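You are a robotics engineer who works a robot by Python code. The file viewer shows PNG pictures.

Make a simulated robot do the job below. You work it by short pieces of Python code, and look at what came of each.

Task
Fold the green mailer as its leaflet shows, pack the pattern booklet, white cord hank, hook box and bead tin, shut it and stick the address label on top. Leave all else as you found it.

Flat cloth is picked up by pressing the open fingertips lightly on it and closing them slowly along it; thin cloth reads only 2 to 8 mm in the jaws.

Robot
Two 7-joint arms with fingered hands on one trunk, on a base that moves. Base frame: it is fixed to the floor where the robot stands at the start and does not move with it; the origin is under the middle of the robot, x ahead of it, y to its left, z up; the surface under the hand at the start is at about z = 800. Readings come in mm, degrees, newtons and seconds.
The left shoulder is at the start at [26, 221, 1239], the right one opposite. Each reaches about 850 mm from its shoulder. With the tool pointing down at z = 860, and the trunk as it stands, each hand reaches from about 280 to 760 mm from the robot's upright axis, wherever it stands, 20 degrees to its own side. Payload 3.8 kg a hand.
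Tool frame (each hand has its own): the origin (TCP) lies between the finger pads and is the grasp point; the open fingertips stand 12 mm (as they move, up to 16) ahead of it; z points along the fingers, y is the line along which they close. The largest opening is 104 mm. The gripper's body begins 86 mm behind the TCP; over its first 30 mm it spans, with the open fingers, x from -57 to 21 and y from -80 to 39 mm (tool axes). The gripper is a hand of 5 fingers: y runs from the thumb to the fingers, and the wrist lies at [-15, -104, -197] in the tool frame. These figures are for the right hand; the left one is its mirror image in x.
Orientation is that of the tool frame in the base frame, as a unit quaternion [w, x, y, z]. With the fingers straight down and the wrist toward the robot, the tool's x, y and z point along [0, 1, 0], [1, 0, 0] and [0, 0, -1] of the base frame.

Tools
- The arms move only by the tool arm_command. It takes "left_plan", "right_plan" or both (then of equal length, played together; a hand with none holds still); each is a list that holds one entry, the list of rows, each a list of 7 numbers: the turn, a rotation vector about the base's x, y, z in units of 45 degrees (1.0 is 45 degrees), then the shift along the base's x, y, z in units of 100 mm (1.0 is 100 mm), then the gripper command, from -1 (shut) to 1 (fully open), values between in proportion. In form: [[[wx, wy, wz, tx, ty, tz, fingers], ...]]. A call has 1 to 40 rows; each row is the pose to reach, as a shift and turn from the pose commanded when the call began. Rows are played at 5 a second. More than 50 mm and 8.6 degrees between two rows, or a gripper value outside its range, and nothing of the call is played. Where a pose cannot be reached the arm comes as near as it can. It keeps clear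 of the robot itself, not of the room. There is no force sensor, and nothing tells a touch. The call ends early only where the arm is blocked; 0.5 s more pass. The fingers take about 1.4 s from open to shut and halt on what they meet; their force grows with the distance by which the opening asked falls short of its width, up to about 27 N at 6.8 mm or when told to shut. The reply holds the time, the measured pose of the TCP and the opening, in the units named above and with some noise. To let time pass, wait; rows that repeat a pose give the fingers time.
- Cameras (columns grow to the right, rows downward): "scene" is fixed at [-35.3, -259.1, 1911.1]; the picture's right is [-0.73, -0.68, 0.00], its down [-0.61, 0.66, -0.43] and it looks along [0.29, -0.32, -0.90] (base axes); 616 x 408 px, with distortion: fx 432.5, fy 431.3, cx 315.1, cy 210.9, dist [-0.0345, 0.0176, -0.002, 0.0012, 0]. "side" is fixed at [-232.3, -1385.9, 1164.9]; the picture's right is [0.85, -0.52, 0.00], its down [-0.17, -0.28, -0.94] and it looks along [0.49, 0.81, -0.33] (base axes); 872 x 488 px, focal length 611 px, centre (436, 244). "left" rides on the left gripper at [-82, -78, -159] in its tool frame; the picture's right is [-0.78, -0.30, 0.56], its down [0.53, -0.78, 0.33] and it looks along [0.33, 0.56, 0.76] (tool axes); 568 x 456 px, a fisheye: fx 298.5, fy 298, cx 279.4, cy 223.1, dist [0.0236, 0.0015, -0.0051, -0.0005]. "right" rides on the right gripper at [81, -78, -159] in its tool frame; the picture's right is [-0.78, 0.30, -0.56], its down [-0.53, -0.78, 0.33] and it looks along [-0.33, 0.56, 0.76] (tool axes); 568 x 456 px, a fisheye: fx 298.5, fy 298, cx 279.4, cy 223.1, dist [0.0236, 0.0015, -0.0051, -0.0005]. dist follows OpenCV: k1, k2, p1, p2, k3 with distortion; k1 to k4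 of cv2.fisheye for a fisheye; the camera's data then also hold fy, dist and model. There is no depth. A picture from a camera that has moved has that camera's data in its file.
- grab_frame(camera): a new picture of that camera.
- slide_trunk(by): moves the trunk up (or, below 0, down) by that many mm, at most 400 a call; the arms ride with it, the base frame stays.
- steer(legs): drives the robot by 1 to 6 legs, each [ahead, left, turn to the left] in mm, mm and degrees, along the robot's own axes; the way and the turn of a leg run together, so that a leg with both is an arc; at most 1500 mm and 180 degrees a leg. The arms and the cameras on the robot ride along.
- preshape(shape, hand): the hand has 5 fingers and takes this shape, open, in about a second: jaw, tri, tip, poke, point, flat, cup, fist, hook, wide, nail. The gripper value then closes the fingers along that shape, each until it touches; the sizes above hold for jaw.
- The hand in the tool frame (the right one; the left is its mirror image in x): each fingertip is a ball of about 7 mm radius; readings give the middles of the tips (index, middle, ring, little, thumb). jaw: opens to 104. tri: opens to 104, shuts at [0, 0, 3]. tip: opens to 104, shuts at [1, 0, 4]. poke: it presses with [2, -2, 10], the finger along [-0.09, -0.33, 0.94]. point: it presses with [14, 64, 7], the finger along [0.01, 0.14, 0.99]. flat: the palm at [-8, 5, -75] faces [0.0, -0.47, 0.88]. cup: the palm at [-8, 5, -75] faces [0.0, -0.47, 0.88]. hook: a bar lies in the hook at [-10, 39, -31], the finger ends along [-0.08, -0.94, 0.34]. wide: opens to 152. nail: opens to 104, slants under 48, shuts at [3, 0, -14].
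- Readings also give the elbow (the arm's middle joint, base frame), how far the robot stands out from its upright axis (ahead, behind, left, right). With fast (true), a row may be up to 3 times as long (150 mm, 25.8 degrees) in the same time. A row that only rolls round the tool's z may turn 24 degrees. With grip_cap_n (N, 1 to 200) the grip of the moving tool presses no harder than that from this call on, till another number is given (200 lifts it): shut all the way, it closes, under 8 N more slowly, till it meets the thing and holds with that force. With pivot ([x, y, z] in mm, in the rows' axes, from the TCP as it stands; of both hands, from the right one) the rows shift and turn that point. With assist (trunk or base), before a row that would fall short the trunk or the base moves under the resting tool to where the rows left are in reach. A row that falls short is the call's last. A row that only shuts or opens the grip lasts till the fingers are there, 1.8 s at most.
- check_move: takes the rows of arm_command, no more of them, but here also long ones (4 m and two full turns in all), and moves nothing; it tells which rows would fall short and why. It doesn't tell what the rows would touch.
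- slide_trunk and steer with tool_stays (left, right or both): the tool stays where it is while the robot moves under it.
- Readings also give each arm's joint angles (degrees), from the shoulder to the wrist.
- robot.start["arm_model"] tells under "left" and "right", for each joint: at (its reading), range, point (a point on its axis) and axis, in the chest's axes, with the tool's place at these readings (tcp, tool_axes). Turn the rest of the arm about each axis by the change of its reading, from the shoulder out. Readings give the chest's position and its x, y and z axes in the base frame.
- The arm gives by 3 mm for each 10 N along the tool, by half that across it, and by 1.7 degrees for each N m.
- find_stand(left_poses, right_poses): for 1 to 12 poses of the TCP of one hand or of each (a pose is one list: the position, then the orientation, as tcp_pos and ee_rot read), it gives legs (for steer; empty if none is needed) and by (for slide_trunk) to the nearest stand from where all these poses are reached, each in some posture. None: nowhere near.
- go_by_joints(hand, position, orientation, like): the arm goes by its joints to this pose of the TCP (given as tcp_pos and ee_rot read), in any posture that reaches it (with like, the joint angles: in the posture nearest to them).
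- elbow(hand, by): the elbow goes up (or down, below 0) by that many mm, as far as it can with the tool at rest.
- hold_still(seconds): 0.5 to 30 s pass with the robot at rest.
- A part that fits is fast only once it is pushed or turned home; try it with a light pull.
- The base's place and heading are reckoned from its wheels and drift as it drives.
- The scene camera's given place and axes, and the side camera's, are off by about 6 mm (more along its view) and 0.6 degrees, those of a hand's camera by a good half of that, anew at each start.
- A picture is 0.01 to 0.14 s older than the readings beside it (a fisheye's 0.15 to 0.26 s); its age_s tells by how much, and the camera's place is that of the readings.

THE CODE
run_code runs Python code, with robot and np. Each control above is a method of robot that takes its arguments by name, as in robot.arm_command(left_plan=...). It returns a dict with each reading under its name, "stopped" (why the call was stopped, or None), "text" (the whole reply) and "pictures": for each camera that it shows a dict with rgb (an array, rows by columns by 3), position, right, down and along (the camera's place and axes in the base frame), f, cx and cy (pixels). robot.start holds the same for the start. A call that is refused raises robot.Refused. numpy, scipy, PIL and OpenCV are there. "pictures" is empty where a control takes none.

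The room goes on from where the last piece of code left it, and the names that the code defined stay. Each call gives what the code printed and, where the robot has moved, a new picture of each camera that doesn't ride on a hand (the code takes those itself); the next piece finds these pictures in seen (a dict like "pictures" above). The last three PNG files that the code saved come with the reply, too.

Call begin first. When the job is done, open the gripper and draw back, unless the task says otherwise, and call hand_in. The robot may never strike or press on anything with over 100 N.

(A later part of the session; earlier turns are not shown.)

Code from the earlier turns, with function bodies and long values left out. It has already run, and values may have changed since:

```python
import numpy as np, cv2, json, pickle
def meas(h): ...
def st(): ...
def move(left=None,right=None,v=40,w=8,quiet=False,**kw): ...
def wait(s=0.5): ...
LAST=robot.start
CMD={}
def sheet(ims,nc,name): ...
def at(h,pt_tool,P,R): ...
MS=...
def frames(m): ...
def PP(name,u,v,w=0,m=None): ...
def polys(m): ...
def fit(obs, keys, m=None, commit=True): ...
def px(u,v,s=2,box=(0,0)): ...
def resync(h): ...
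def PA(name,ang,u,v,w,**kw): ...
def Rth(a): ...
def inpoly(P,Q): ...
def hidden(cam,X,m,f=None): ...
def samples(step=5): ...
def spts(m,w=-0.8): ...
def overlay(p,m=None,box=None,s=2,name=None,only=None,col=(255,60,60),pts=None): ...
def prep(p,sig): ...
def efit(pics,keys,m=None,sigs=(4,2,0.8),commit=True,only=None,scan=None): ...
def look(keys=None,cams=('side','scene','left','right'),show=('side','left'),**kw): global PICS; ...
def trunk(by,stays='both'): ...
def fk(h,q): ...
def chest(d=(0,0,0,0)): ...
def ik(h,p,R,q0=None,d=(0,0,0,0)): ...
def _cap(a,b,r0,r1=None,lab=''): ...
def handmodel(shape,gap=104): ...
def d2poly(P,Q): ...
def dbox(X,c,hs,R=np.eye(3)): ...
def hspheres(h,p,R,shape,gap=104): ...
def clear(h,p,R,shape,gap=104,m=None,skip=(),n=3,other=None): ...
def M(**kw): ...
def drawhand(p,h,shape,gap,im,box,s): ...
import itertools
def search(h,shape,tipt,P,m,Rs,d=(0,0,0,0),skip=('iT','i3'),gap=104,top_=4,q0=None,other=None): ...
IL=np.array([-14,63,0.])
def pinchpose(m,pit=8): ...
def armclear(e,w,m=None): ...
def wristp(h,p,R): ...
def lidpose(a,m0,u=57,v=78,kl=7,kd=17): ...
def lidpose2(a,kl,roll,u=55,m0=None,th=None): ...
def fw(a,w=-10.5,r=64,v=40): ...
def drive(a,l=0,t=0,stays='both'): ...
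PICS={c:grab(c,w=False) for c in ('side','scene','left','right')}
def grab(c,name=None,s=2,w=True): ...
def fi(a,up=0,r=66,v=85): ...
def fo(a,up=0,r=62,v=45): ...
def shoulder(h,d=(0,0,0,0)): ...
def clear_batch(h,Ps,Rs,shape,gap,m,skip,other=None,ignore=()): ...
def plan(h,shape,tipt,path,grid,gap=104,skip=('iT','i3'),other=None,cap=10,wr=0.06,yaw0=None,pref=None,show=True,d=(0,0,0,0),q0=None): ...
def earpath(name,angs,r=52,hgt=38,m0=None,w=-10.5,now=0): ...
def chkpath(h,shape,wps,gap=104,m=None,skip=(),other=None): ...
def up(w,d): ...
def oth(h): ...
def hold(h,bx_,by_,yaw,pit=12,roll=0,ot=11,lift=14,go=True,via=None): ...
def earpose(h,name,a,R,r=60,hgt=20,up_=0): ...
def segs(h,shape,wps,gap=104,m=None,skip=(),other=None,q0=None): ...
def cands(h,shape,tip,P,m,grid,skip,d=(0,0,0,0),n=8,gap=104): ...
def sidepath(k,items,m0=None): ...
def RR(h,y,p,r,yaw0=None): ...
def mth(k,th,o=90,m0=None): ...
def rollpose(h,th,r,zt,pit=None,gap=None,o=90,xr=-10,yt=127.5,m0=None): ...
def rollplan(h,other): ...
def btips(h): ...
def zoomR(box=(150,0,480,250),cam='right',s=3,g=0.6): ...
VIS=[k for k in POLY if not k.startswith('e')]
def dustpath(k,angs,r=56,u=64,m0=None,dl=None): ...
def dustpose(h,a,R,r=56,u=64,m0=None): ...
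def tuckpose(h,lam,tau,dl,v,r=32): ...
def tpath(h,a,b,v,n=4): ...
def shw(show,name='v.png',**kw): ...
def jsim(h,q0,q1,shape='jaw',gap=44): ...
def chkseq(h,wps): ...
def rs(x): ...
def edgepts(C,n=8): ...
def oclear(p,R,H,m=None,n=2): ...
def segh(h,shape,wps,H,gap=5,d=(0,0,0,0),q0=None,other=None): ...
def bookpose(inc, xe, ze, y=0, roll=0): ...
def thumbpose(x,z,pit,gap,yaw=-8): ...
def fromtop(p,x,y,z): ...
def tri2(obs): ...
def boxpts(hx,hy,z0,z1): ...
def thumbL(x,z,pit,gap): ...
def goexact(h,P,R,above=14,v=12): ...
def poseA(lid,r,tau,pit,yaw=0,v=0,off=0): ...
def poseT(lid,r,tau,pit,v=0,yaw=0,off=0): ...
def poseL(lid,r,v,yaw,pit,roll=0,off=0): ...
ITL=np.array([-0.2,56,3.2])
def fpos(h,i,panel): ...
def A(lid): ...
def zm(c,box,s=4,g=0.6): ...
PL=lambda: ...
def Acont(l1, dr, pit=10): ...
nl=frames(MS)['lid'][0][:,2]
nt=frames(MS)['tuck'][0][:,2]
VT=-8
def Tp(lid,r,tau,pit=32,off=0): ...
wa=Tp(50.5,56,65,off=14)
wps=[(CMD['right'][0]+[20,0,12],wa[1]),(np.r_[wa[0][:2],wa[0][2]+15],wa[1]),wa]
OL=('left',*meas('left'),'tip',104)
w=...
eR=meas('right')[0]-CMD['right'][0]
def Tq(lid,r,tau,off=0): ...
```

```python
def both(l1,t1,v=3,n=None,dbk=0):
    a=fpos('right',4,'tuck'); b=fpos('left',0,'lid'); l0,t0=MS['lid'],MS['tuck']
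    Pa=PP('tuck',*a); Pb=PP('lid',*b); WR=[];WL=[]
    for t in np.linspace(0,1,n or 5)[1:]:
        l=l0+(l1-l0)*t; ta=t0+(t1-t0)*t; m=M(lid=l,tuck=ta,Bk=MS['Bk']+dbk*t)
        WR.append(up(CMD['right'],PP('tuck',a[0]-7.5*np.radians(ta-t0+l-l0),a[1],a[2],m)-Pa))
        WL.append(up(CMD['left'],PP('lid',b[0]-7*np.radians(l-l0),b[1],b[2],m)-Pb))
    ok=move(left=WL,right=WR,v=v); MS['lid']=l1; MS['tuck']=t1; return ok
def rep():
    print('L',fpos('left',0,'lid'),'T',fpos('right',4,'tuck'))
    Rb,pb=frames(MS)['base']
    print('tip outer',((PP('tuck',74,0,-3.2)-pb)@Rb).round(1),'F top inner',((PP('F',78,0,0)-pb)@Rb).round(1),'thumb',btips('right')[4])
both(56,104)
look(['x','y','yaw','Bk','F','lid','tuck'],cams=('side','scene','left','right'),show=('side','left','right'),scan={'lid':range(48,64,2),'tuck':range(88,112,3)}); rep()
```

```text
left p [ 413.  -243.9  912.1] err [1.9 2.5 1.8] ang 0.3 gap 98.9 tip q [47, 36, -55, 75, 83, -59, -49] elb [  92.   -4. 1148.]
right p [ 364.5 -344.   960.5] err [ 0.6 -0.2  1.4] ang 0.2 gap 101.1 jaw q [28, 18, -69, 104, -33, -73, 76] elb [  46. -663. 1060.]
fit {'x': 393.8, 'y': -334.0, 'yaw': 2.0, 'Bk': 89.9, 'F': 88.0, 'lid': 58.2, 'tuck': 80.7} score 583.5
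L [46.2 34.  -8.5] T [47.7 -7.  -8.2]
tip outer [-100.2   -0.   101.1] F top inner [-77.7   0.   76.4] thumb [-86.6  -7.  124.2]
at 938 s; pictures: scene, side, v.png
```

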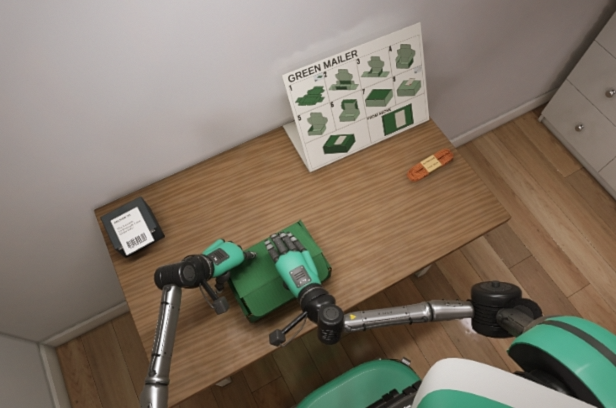

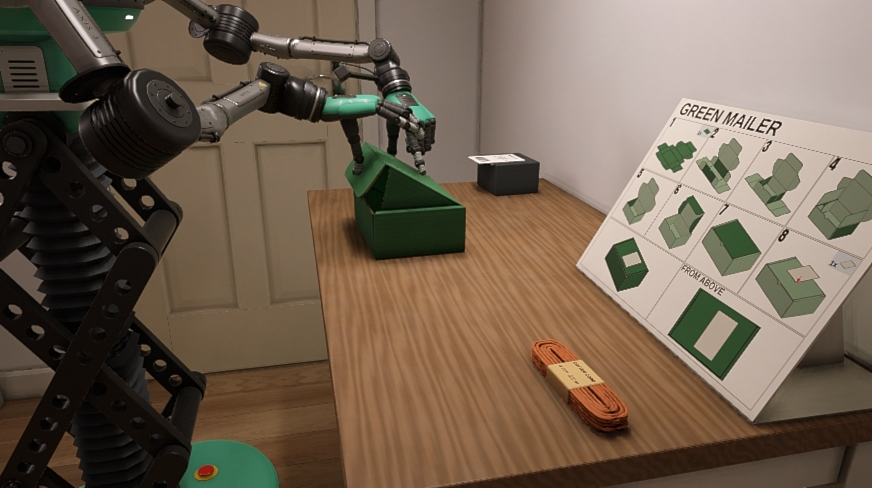

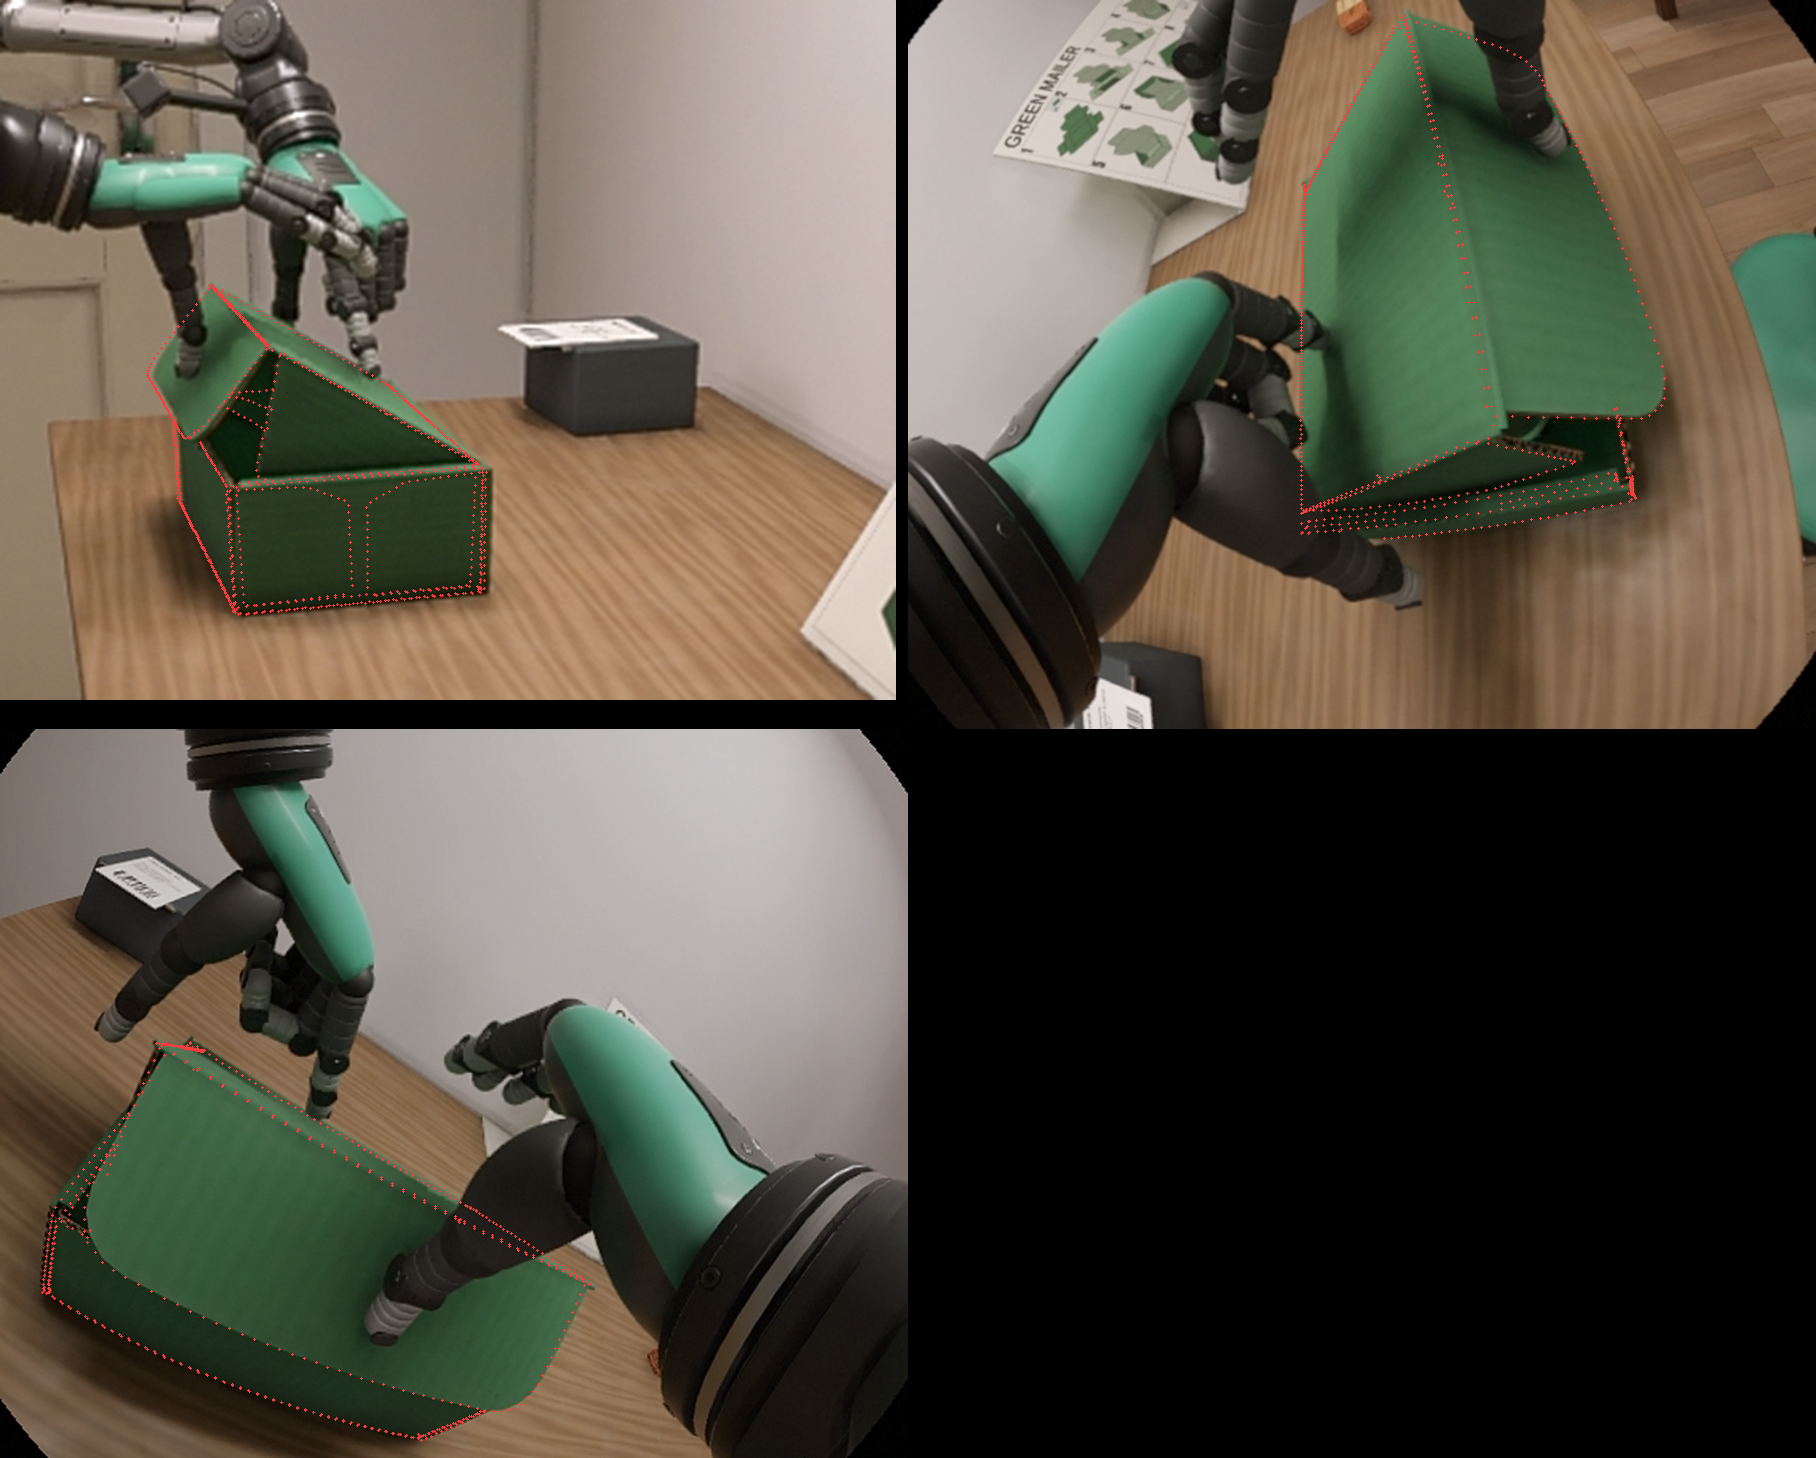

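```python
OR=('right',*meas('right'),'jaw',104)
print(shoulder('left'),shoulder('right'))
for by_ in (20,40):
 for hz in (55,):
  for yaw,pit,roll in ((50,10,0),(60,10,0),(70,10,0),(80,10,0),(70,20,0),(80,20,0),(70,10,-15),(80,10,-15),(80,20,-15),(70,0,0),(90,10,-15)):
    P=PP('base',76.5+1.6+7,by_,hz); R=RR('left',yaw,pit,roll); w=(at('left',ITL,P,R),R)
    q,e,pts=ik('left',*w); print(by_,hz,yaw,pit,roll,P.round(),q.round().astype(int).tolist(),round(e),clear('left',*w,'tip',104,MS,skip=('iT',),n=3,other=OR))
```

```text
[ -96.29024274 -152.10159325 1310.08371   ] [ -99.39391728 -594.30788801 1310.13948   ]
20 55 50 10 0 [ 478. -311.  858.] [37, 32, -52, 72, 71, -36, -32] 0 [(-12.8, 'lid', 't1'), (-9.8, 'dL', 't3'), (-5.2, 'iL', 'tT')]
20 55 60 10 0 [ 478. -311.  858.] [41, 28, -51, 62, 86, -43, -55] 0 [(-11.7, 'lid', 't1'), (-11.6, 'dL', 't1'), (-10.4, 'eBL', 't2')]
20 55 70 10 0 [ 478. -311.  858.] [45, 23, -48, 49, 92, -53, -73] 0 [(-8.0, 'oL', 't2'), (-7.8, 'sL', 't2'), (-6.1, 'Bk', 'i2')]
20 55 80 10 0 [ 478. -311.  858.] [55, 13, -45, 25, 95, -64, -93] 0 [(-7.0, 'Bk', 'i2'), (-6.0, 'lid', 'i2'), (-3.2, 'oL', 't2')]
20 55 70 20 0 [ 478. -311.  858.] [42, 20, -39, 42, 101, -55, -89] 0 [(-9.0, 'Bk', 'm2'), (-8.1, 'lid', 'm2'), (-7.8, 'oL', 't1')]
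20 55 80 20 0 [ 478. -311.  858.] [57, 10, -51, 11, 115, -66, -109] 7 [(-7.6, 'Bk', 'i2'), (-6.7, 'lid', 'i2'), (-2.9, 'oL', 't1')]
20 55 70 10 -15 [ 478. -311.  858.] [38, 30, -51, 68, 80, -37, -65] 0 [(-10.3, 'oL', 't2'), (-10.2, 'dL', 't1'), (-10.0, 'lid', 't1')]
20 55 80 10 -15 [ 478. -311.  858.] [41, 26, -48, 57, 91, -47, -85] 0 [(-9.2, 'lid', 'i2'), (-9.1, 'Bk', 'i3'), (-5.2, 'oL', 't2')]
20 55 80 20 -15 [ 478. -311.  858.] [38, 21, -37, 48, 100, -50, -101] 0 [(-8.9, 'lid', 'i2'), (-8.7, 'Bk', 'i3'), (-6.0, 'oL', 't1')]
20 55 70 0 0 [ 478. -311.  858.] [50, 23, -55, 51, 84, -56, -60] 0 [(-6.8, 'oL', 't2'), (-6.8, 'sL', 't2'), (-5.0, 'Bk', 'i2')]
20 55 90 10 -15 [ 478. -311.  858.] [48, 19, -45, 40, 95, -58, -102] 0 [(-8.9, 'lid', 'i2'), (-8.3, 'Bk', 'i3'), (-2.0, 'oL', 't2')]
40 55 50 10 0 [ 477. -291.  858.] [36, 34, -51, 72, 74, -36, -36] 0 [(-8.5, 'lid', 'm2'), (-6.6, 'dL', 'r2'), (-6.6, 'oL', 't2')]
40 55 60 10 0 [ 477. -291.  858.] [40, 30, -49, 62, 88, -44, -57] 0 [(-8.4, 'lid', 'm2'), (-5.0, 'Bk', 'i2'), (-1.8, 'dL', 'r2')]
40 55 70 10 0 [ 477. -291.  858.] [45, 24, -47, 49, 94, -55, -75] 0 [(-6.1, 'Bk', 'i2'), (-5.5, 'lid', 'm2'), (0.4, 'dL', 'm3')]
40 55 80 10 0 [ 477. -291.  858.] [55, 14, -44, 23, 96, -66, -95] 0 [(-7.0, 'Bk', 'i2'), (-6.0, 'lid', 'i2'), (4.8, 'dL', 'm3')]
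40 55 70 20 0 [ 477. -291.  858.] [42, 21, -38, 41, 102, -57, -91] 0 [(-9.0, 'Bk', 'm2'), (-8.1, 'lid', 'm2'), (-7.4, 'dL', 'm3')]
40 55 80 20 0 [ 477. -291.  858.] [57, 12, -52, 11, 117, -67, -110] 8 [(-7.6, 'Bk', 'i2'), (-6.7, 'lid', 'i2'), (-1.3, 'oL', 'm3')]
40 55 70 10 -15 [ 477. -291.  858.] [37, 32, -50, 68, 84, -38, -68] 0 [(-9.7, 'lid', 'i2'), (-8.8, 'Bk', 'i2'), (-1.1, 'dL', 'm3')]
40 55 80 10 -15 [ 477. -291.  858.] [41, 27, -46, 56, 92, -48, -87] 0 [(-9.2, 'lid', 'i2'), (-9.1, 'Bk', 'i3'), (1.3, 'dL', 'm3')]
40 55 80 20 -15 [ 477. -291.  858.] [37, 23, -36, 48, 101, -52, -103] 0 [(-8.9, 'lid', 'i2'), (-8.7, 'Bk', 'i3'), (-7.7, 'dL', 'm3')]
40 55 70 0 0 [ 477. -291.  858.] [50, 25, -54, 51, 85, -57, -62] 0 [(-5.0, 'Bk', 'i2'), (-4.0, 'lid', 'i2'), (11.0, 'dL', 'm2')]
40 55 90 10 -15 [ 477. -291.  858.] [48, 20, -44, 39, 96, -60, -104] 0 [(-8.9, 'lid', 'i2'), (-8.3, 'Bk', 'i3'), (5.3, 'dL', 'm3')]
at 938 s; pictures: none, as the robot has not moved
```

```python
res=[]
for shp,tp in (('tip',ITL),('point',IL)):
  for by_ in (30,45):
    for hz in (60,66):
      P=PP('base',76.5+1.6+7.5,by_,hz)
      G=np.array(list(itertools.product(range(40,111,10),range(-10,41,10),range(-10,31,5))),float)
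      Rs=np.array([RR('left',*g) for g in G]); Ps=P-Rs@tp
      c=clear_batch('left',Ps,Rs,shp,104,M(lid=55),('iT','i3'),OR)
      W=Ps+Rs@np.array([15.,-104,-197]); L=np.linalg.norm(W-shoulder('left'),axis=1)
      sc=np.minimum(c,6)-np.maximum(L-590,0)*0.15
      for i in np.argsort(-sc)[:3]:
          q,e,pts=ik('left',Ps[i],Rs[i]); print(shp,by_,hz,G[i],round(c[i],1),round(L[i]),q.round().astype(int).tolist(),round(e),clear('left',Ps[i],Rs[i],shp,104,M(lid=55),skip=('iT',),n=3))
```

```text
tip 30 60 [ 60. -10.  10.] 1.5 597 [56, 19, -58, 45, 80, -64, -42] 0 [(-1.7, 'Bk', 'i3'), (1.0, 'lid', 'i3'), (1.5, 'dL', 't2')]
tip 30 60 [ 60. -10.   5.] -0.3 582 [55, 22, -60, 53, 76, -61, -38] 0 [(-2.2, 'Bk', 'i3'), (-0.3, 'lid', 't2'), (-0.2, 'dL', 't2')]
tip 30 60 [60.  0. 10.] -1.1 589 [50, 23, -53, 49, 86, -58, -50] 0 [(-2.3, 'Bk', 'i3'), (-1.1, 'oL', 't2'), (-1.1, 'sL', 't2')]
tip 30 66 [ 60. -10.  10.] 3.5 594 [57, 20, -58, 46, 80, -65, -41] 0 [(-1.7, 'Bk', 'i3'), (-0.6, 'lid', 'i3'), (3.7, 'dL', 't2')]
tip 30 66 [ 60. -10.   5.] 2.1 580 [55, 23, -60, 54, 76, -62, -37] 0 [(-2.2, 'Bk', 'i3'), (-1.1, 'lid', 'i3'), (2.5, 'dL', 't2')]
tip 30 66 [ 60. -10.  15.] 4.7 609 [59, 16, -57, 36, 84, -68, -46] 0 [(-1.1, 'Bk', 'i3'), (-0.3, 'lid', 'i3'), (4.8, 'dL', 't2')]
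tip 45 60 [ 50. -10.  15.] 4.7 588 [54, 23, -57, 50, 81, -63, -31] 0 [(0.1, 'Bk', 'i3'), (3.1, 'lid', 'i3'), (5.4, 'sL', 'tT')]
tip 45 60 [ 50. -10.  20.] 5.5 601 [55, 20, -55, 41, 85, -65, -35] 0 [(0.6, 'Bk', 'i3'), (3.9, 'lid', 'i3'), (5.5, 'sL', 'tT')]
tip 45 60 [ 50. -10.  10.] 3.4 575 [52, 25, -58, 56, 76, -60, -27] 0 [(-0.5, 'Bk', 'i3'), (2.4, 'lid', 'i3'), (4.4, 'dL', 't2')]
tip 45 66 [ 50. -10.  15.] 6.4 586 [54, 24, -57, 51, 81, -63, -30] 0 [(0.1, 'Bk', 'i3'), (0.8, 'lid', 'i3'), (8.0, 'oL', 'tT')]
tip 45 66 [ 50. -10.  10.] 5.1 573 [53, 26, -58, 57, 76, -61, -26] 0 [(-0.5, 'Bk', 'i3'), (0.5, 'lid', 'i3'), (6.2, 'dL', 't2')]
tip 45 66 [ 50. -10.  20.] 7.6 599 [55, 21, -55, 43, 85, -66, -34] 0 [(0.6, 'Bk', 'i3'), (1.2, 'lid', 'i3'), (8.0, 'sL', 'tT')]
point 30 60 [ 70. -10.   0.] -0.7 597 [57, 19, -60, 45, 78, -62, -55] 0 [(-0.7, 'lid', 't2'), (0.5, 'Bk', 'i2'), (18.0, 'dL', 't2')]
point 30 60 [ 70. -10.  -5.] -2.3 581 [55, 23, -61, 53, 74, -59, -52] 0 [(-2.3, 'lid', 't2'), (-0.9, 'Bk', 'i2'), (17.1, 'dL', 't2')]
point 30 60 [ 80. -10. -10.] -2.4 586 [56, 22, -61, 51, 76, -58, -66] 0 [(-2.4, 'Bk', 'i2'), (-2.4, 'lid', 'i2'), (17.8, 'dL', 't2')]
point 30 66 [ 70. -10.   0.] 2.4 594 [58, 20, -61, 46, 79, -62, -54] 0 [(0.5, 'Bk', 'i3'), (0.5, 'lid', 'i3'), (21.4, 'dL', 't2')]
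point 30 66 [ 70. -10.  -5.] 1.3 579 [55, 24, -61, 54, 74, -59, -51] 0 [(-0.4, 'Bk', 'i3'), (-0.4, 'lid', 'i3'), (20.8, 'dL', 't2')]
point 30 66 [ 60. -10.   5.] 1.1 588 [56, 22, -59, 50, 77, -62, -41] 0 [(0.9, 'Bk', 'i3'), (1.1, 'lid', 't2'), (20.1, 'dL', 't2')]
point 45 60 [ 70. -10.   0.] -0.7 596 [57, 21, -59, 45, 79, -62, -57] 0 [(-0.7, 'lid', 't2'), (0.5, 'Bk', 'i2'), (7.7, 'dL', 't2')]
point 45 60 [ 70. -10.  -5.] -2.3 581 [56, 25, -62, 54, 76, -58, -53] 0 [(-2.3, 'lid', 't2'), (-0.9, 'Bk', 'i2'), (7.1, 'dL', 't2')]
point 45 60 [ 80. -10. -10.] -2.4 585 [56, 24, -60, 51, 77, -59, -67] 0 [(-2.4, 'Bk', 'i2'), (-2.4, 'lid', 'i2'), (7.6, 'dL', 't2')]
point 45 66 [ 70. -10.   0.] 2.4 594 [57, 22, -59, 46, 79, -63, -56] 0 [(0.5, 'Bk', 'i3'), (0.5, 'lid', 'i3'), (11.5, 'dL', 't2')]
point 45 66 [ 70. -10.  -5.] 1.3 578 [55, 25, -60, 55, 75, -60, -52] 0 [(-0.4, 'Bk', 'i3'), (-0.4, 'lid', 'i3'), (10.8, 'dL', 't2')]
point 45 66 [ 60. -10.   5.] 1.1 587 [55, 24, -59, 50, 78, -62, -42] 0 [(0.9, 'Bk', 'i3'), (1.1, 'lid', 't2'), (10.7, 'dL', 't2')]
at 938 s; pictures: none, as the robot has not moved
```

```python
def BS(by_=38,hz=66,off=0,g=(55,-10,15)):
    P=PP('base',76.5+1.6+7.5+off,by_,hz); R=RR('left',*g); return (at('left',ITL,P,R),R)
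wb=BS(); print(clear('left',*wb,'tip',104,MS,skip=('iT','i3'),n=4,other=OR))
nl=frames(MS)['lid'][0][:,2]
move(left=[up(CMD['left'],-nl*8)],v=2,quiet=True)
move(left=[up(CMD['left'],-nl*12)],v=6,quiet=True)
look(['x','y','yaw','Bk','lid','tuck'],cams=('side','scene','left','right'),show=('side','left')); rep()
wb1=BS(off=9); wps=[up(wb1,[0,0,50]),up(wb1,[0,0,22]),wb1]
segs('left','tip',wps,gap=104,other=OR); print(chkseq('left',wps))
```

```text
[(5.7, 'Bk', 'i2'), (5.7, 'lid', 'i2'), (7.2, 'oL', 'tT'), (7.2, 'sL', 'tT')]
fit {'x': 394.4, 'y': -333.5, 'yaw': 2.0, 'Bk': 89.1, 'lid': 59.1, 'tuck': 79.6} score 605.2
L [ 48.3  34.5 -27.2] T [48.7 -7.2 -8.6]
tip outer [-100.2    0.   101.7] F top inner [-77.7  -0.   76.4] thumb [-87.2  -7.2 124.1]
  [455, -248, 932] (14.8, 'lid', 'iT') [59, 22, -56, 49, 82, -70, -33] e0 (180.3, 'lid')
  [455, -248, 904] (10.1, 'Bk', 'iT') [58, 20, -56, 44, 82, -68, -37] e0 (159.4, 'lid')
  [455, -248, 882] (5.2, 'Bk', 'iT') [58, 17, -56, 38, 83, -66, -40] e0 (143.4, 'lid')
every row is in reach
left fingertips at the last pose, as now bent (base frame): [[378.0, -429.0, 871.0], [381.0, -372.0, 926.0], [396.0, -364.0, 930.0], [409.0, -359.0, 934.0], [340.0, -320.0, 892.0]]
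at 945 s; pictures: scene, side, v.png
```

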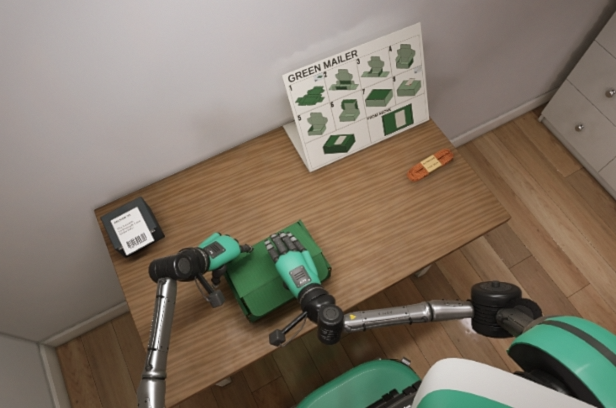

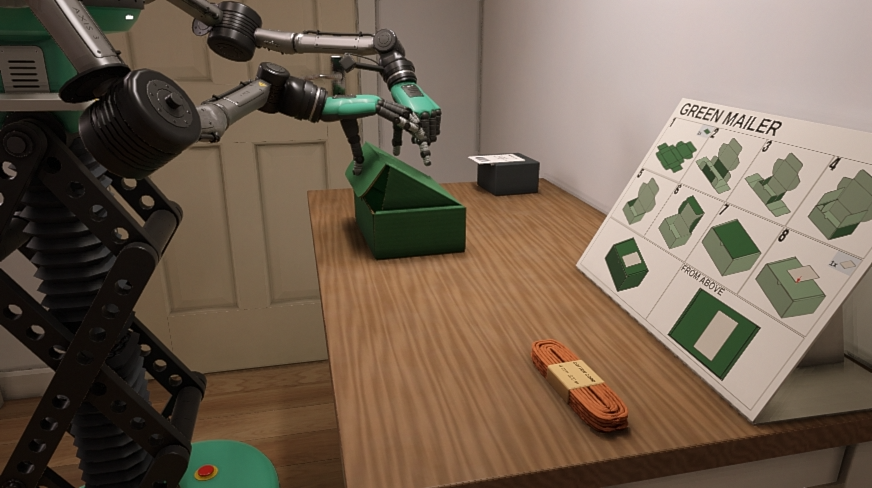

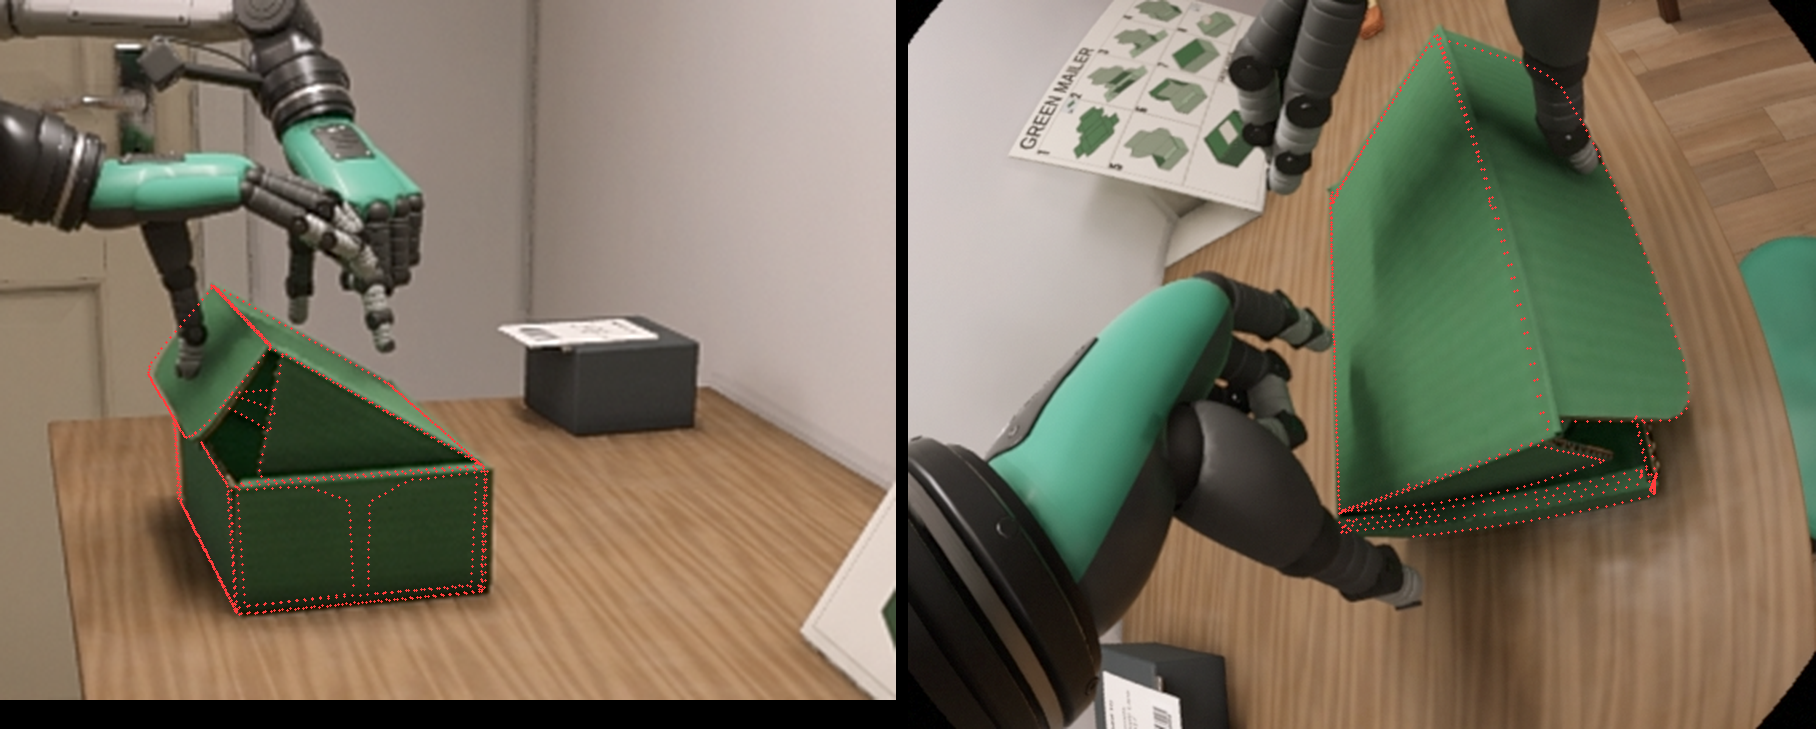

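```python
move(left=wps,v=10,quiet=True); wait(0.5)
eL=meas('left')[0]-CMD['left'][0]; print(eL.round(1),btips('left')[[0,4]])
wb=BS(off=-1.0); move(left=[(wb[0]-eL,wb[1])],v=3,quiet=True); wait(0.5); print(btips('left')[[0,4]])
def thumb(l1,t1,v=3,n=5):
    a=fpos('right',4,'tuck'); l0,t0=MS['lid'],MS['tuck']; Pa=PP('tuck',*a); WR=[]
    for t in np.linspace(0,1,n)[1:]:
        l=l0+(l1-l0)*t; ta=t0+(t1-t0)*t; m=M(lid=l,tuck=ta)
        WR.append(up(CMD['right'],PP('tuck',a[0]-7.5*np.radians(ta-t0+l-l0),a[1],a[2],m)-Pa))
    print('d',(WR[-1][0]-CMD['right'][0]).round(1))
    ok=move(right=WR,v=v); MS['lid']=l1; MS['tuck']=t1; return ok
thumb(57,96)
look(['x','y','yaw','Bk','F','lid','tuck'],cams=('side','scene','left','right'),show=('side','left','right'),scan={'lid':range(50,66,2),'tuck':range(80,104,3)}); rep(); print(btips('left')[[0,4]])
```

```text
[1.8 2.8 1. ] [[ 98.4  39.3  68. ]
 [ 32.4 133.5  89. ]]
[[ 86.7  37.8  67.1]
 [ 20.8 132.   88.1]]
d [12.7  0.5 -2.1]
left p [ 447.1 -248.5  882.9] err [3.4 2.6 1.9] ang 0.2 gap 91.2 tip q [56, 21, -58, 44, 83, -65, -37] elb [ 143.  -73. 1164.]
right p [ 376.2 -342.3  958.2] err [-0.5  1.   1.3] ang 0.4 gap 101.1 jaw q [29, 17, -68, 101, -32, -71, 76] elb [  46. -658. 1063.]
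fit {'x': 397.7, 'y': -329.4, 'yaw': 4.5, 'Bk': 90.0, 'F': 88.4, 'lid': 57.0, 'tuck': 89.6} score 564.1
L [-10.3  36.6   4.2] T [46.4 -8.6 -8.7]
tip outer [-91.   -0.   97.2] F top inner [-77.1  -0.   76.4] thumb [-80.4  -8.6 123.3]
[[ 82.   36.6  66.3]
 [ 24.3 125.8  88.9]]
at 957 s; pictures: scene, side, v.png
```

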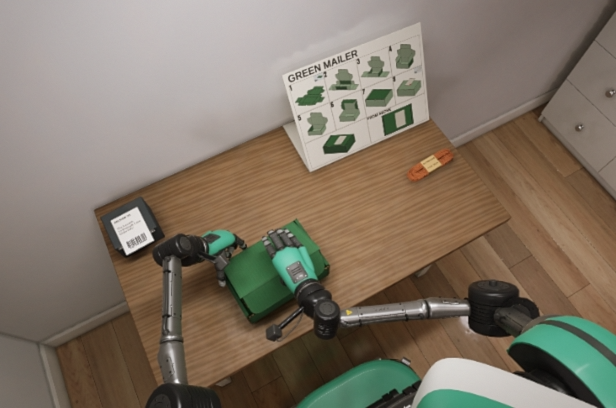

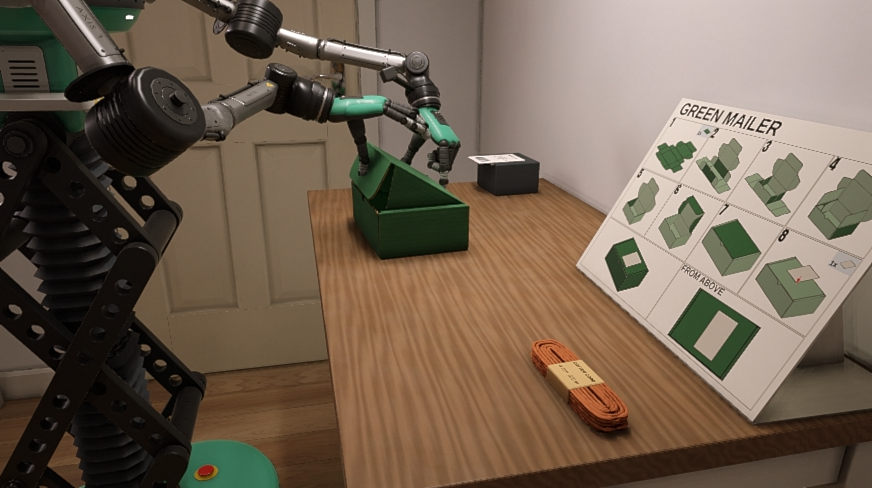

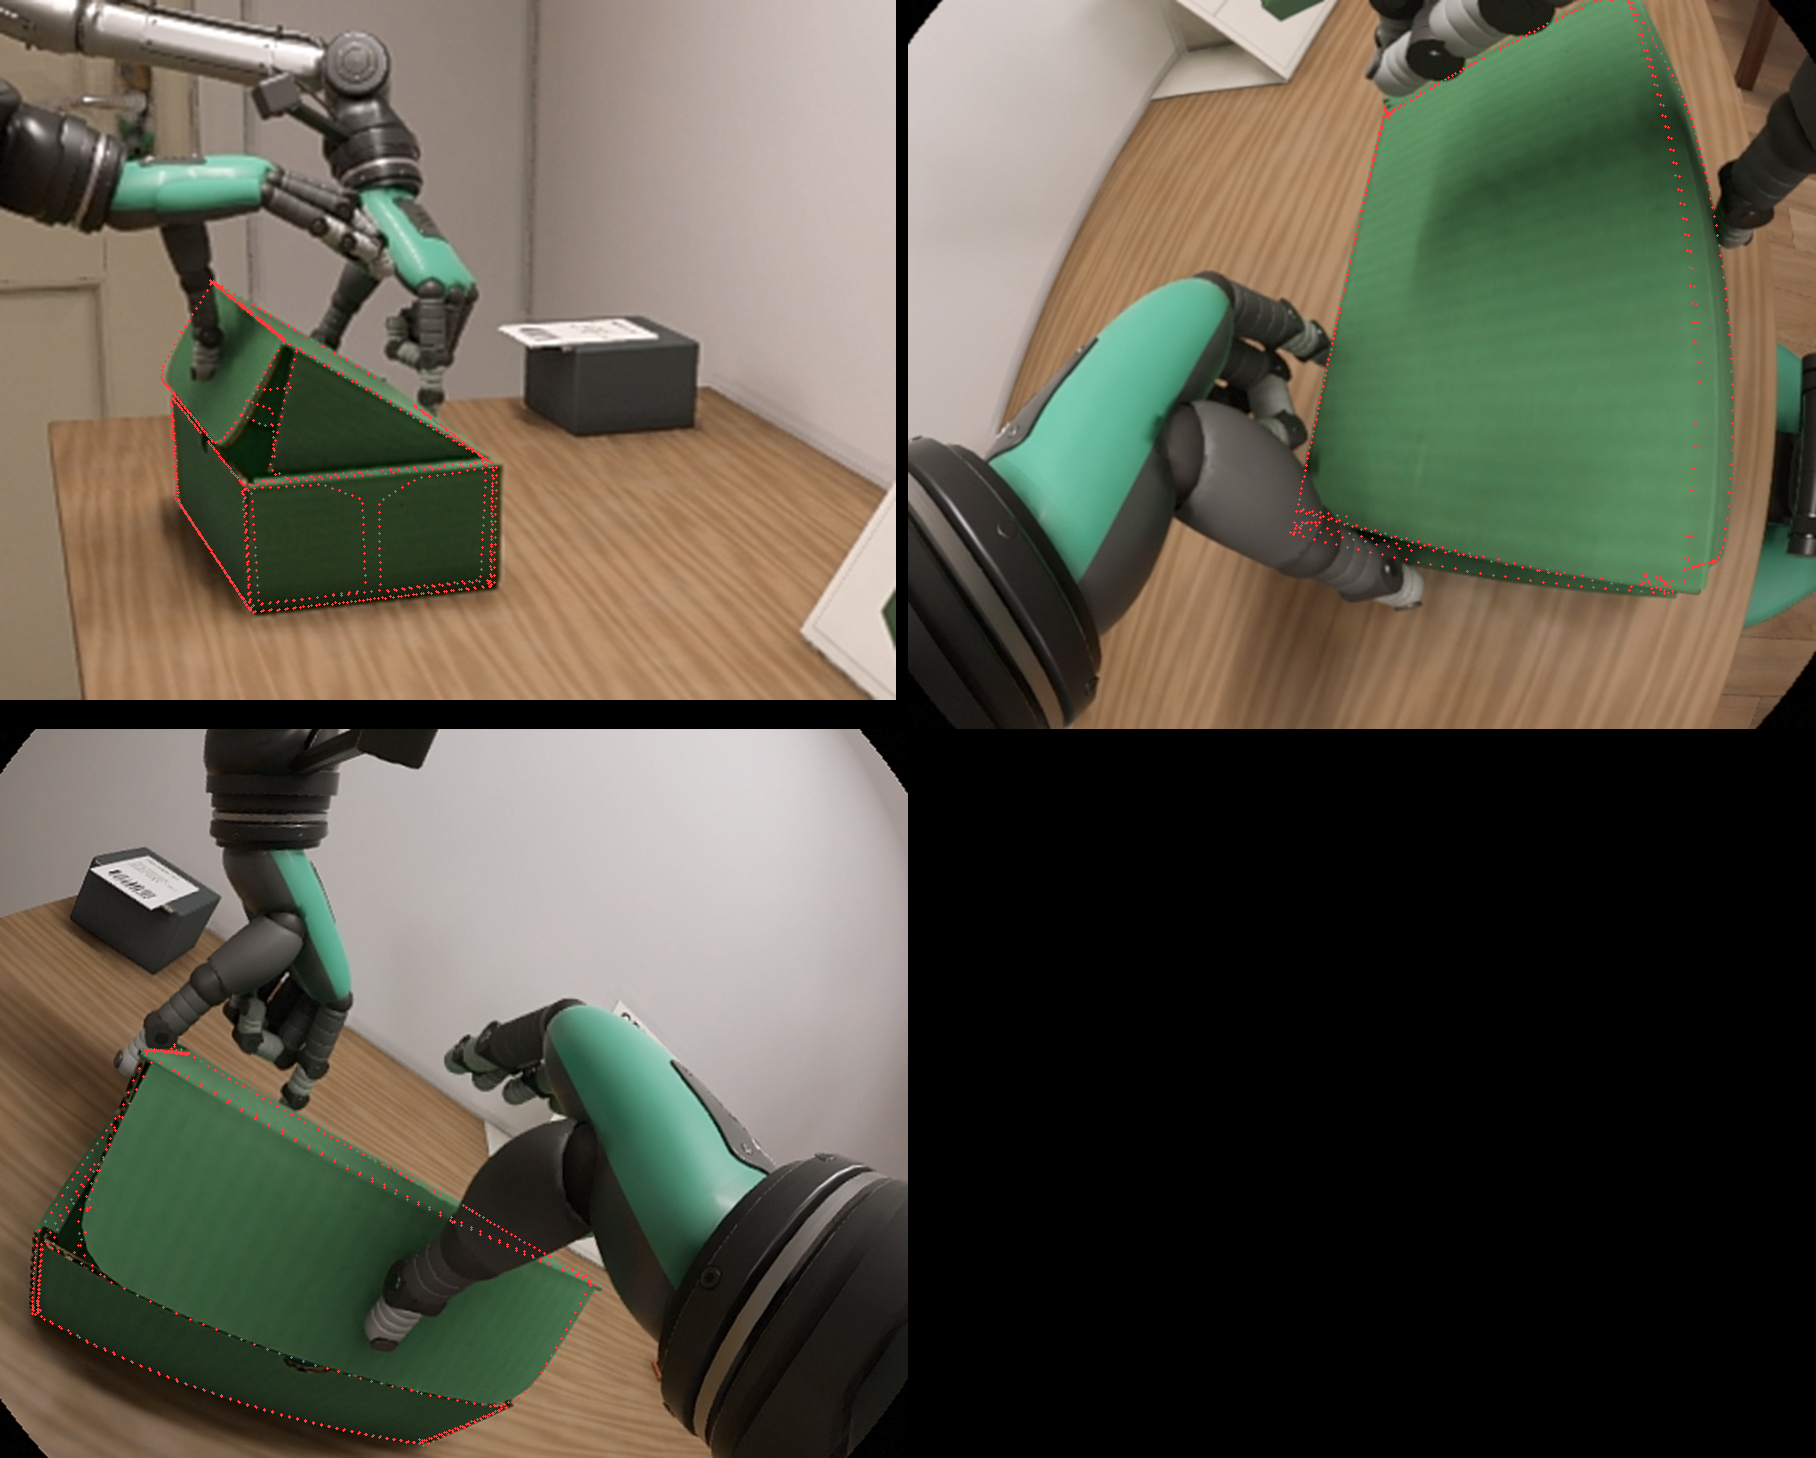

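```python
def thumb(l1,t1,v=3,n=5,dy=0):
    a=fpos('right',4,'tuck'); l0,t0=MS['lid'],MS['tuck']; Pa=PP('tuck',*a); WR=[]
    for t in np.linspace(0,1,n)[1:]:
        l=l0+(l1-l0)*t; ta=t0+(t1-t0)*t; m=M(lid=l,tuck=ta)
        WR.append(up(CMD['right'],PP('tuck',a[0]-7.5*np.radians(ta-t0+l-l0),a[1]+dy*t,a[2],m)-Pa))
    print('d',(WR[-1][0]-CMD['right'][0]).round(1))
    ok=move(right=WR,v=v); MS['lid']=l1; MS['tuck']=t1; return ok
thumb(56.5,106,dy=6)
look(['x','y','yaw','Bk','F','lid','tuck'],cams=('side','scene','left','right'),show=('side','left','right'),scan={'lid':range(50,66,2),'tuck':range(88,112,3)}); rep(); print(btips('left')[[0,4]])
```

```text
d [11.6  6.9 -4.1]
left p [ 447.4 -248.4  883. ] err [3.7 2.7 2. ] ang 0.4 gap 99.4 tip q [56, 21, -58, 44, 83, -65, -37] elb [ 143.  -73. 1164.]
right p [ 388.7 -335.6  953.1] err [0.4 0.8 0.3] ang 0.3 gap 103.0 jaw q [30, 16, -68, 98, -32, -70, 76] elb [  50. -648. 1066.]
fit {'x': 399.2, 'y': -324.5, 'yaw': 5.0, 'Bk': 89.4, 'F': 90.0, 'lid': 55.0, 'tuck': 97.9} score 477.5
L [-11.3  24.    1.1] T [54.5 -6.9 -3.5]
tip outer [-79.9   0.   99.1] F top inner [-74.9  -0.   76.4] thumb [-71.1  -6.9 116.5]
[[ 85.   24.   67.9]
 [ 23.4 120.9  88.7]]
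at 963 s; pictures: scene, side, v.png
```

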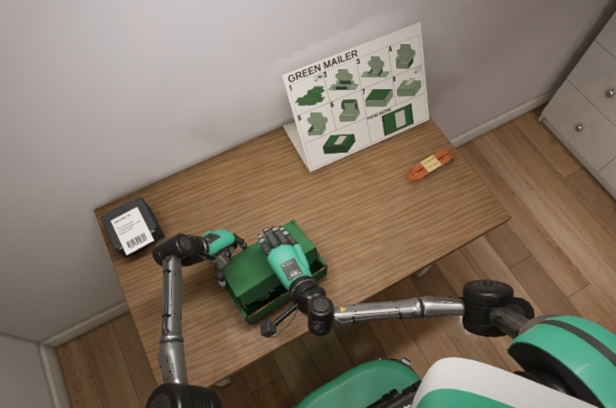

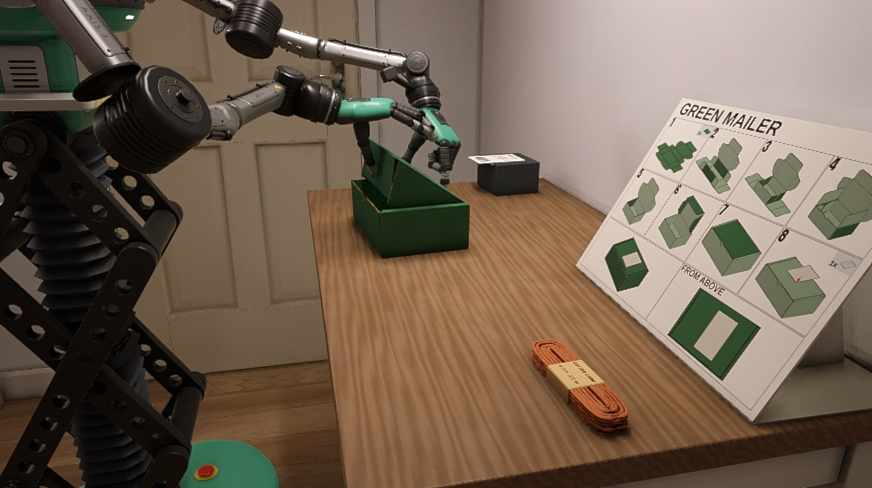

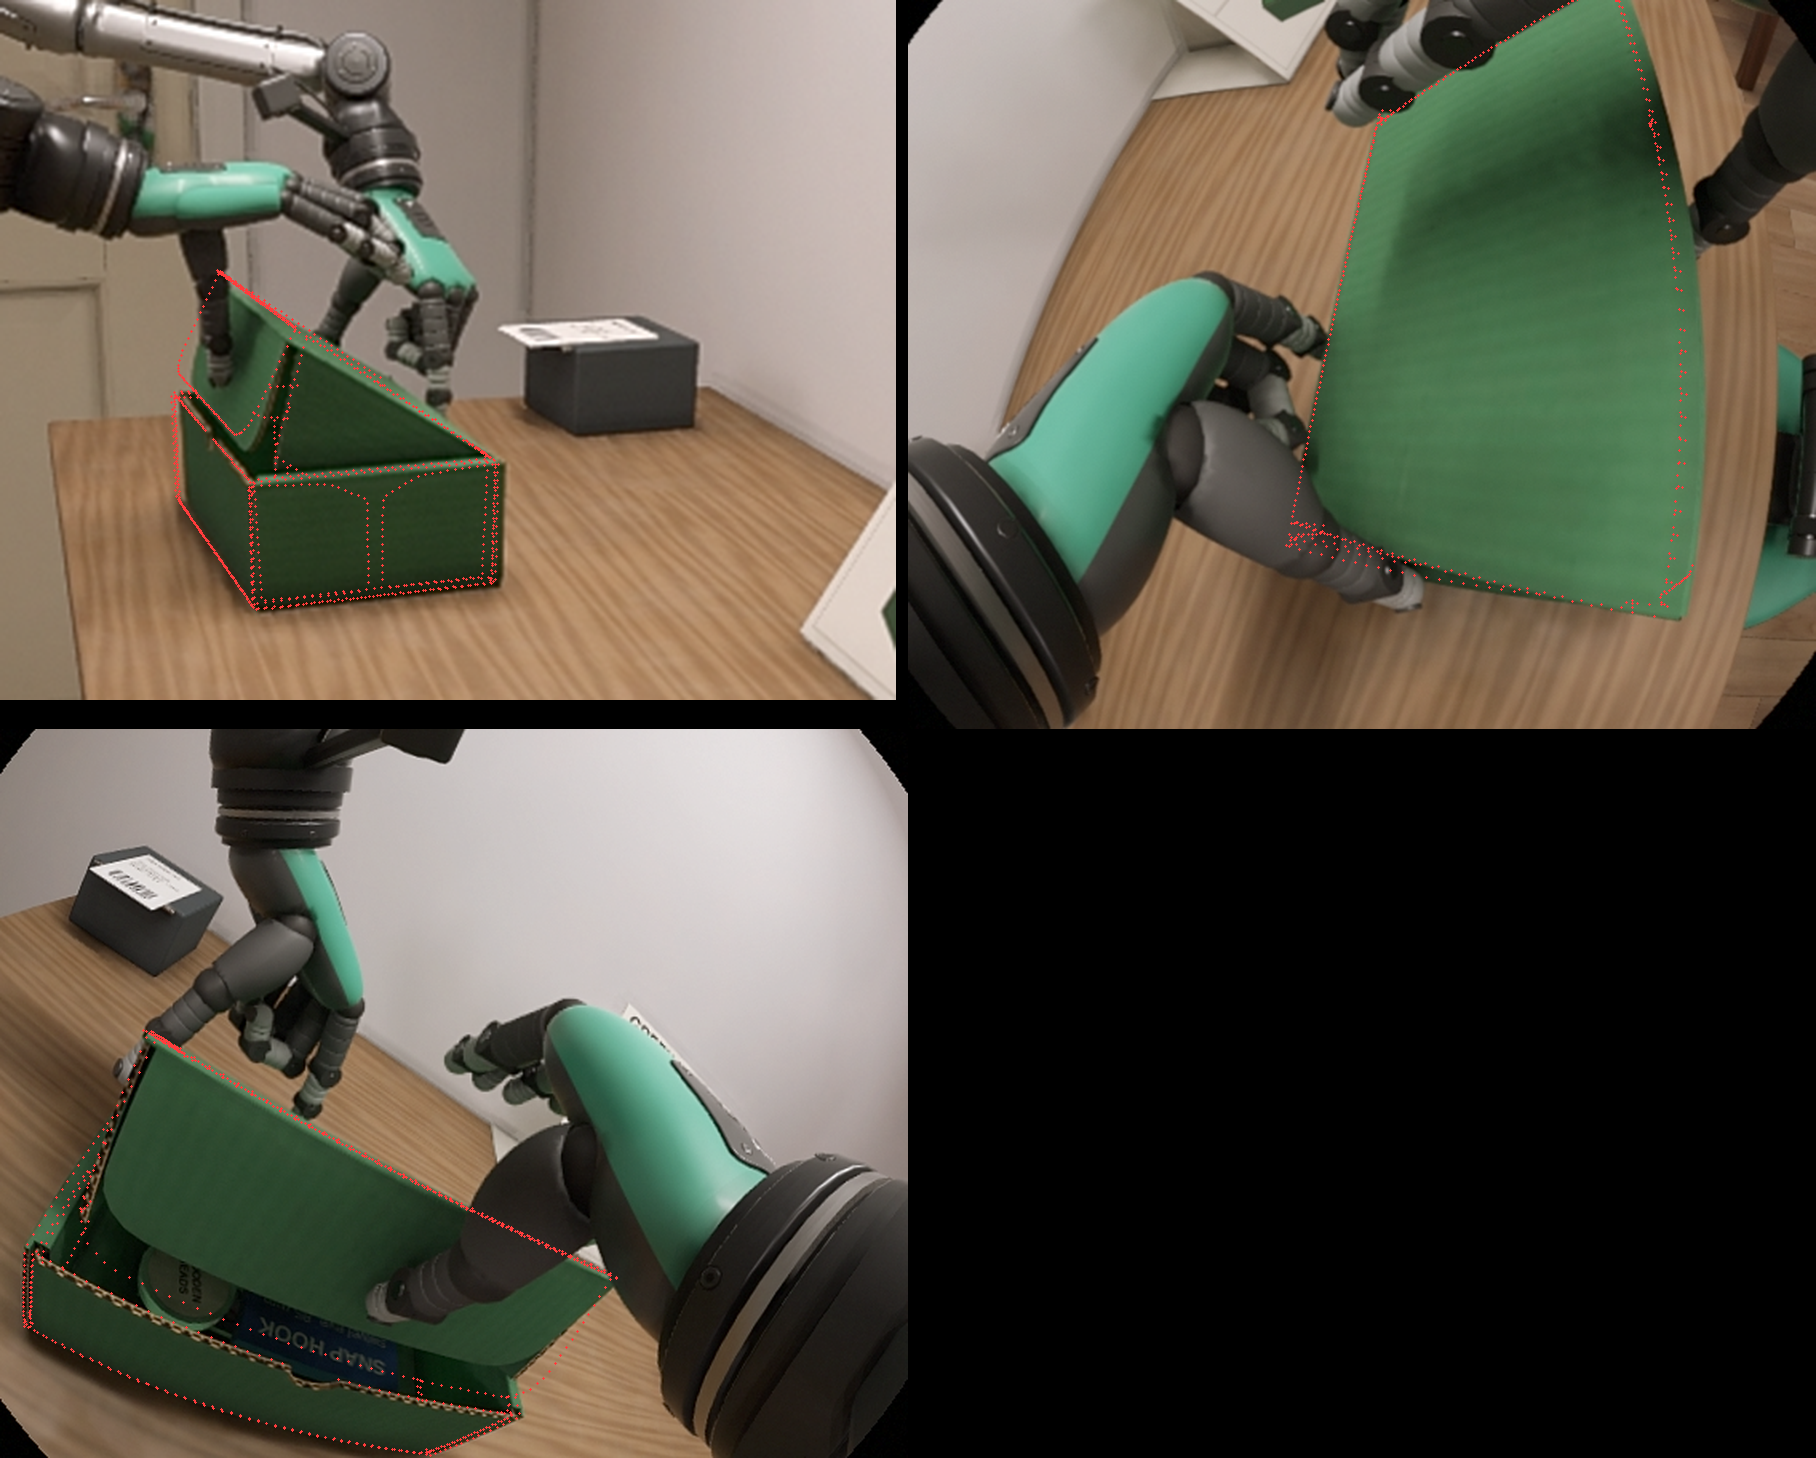

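```python
MS['tuck']=106; MS['lid']=55.5
efit(PL(),['x','y','yaw','Bk','F','lid','tuck'],only=VIS,sigs=(2,0.8)); rep()
sheet([overlay(PICS['side'],box=(300,100,500,280),s=4.5,only=['F','tuck','lid','oR']),overlay(PICS['right'],box=(0,150,400,456),s=2.4,only=['F','tuck','lid'])],2,'c.png')
```

```text
fit {'x': 399.2, 'y': -324.4, 'yaw': 5.0, 'Bk': 89.4, 'F': 90.3, 'lid': 54.9, 'tuck': 108.1} score 446.6
L [-11.3  24.    1.1] T [ 53.3  -6.9 -13. ]
tip outer [-68.   -0.   93.8] F top inner [-74.4   0.   76.4] thumb [-71.1  -6.9 116.5]
at 963 s; pictures: c.png
```

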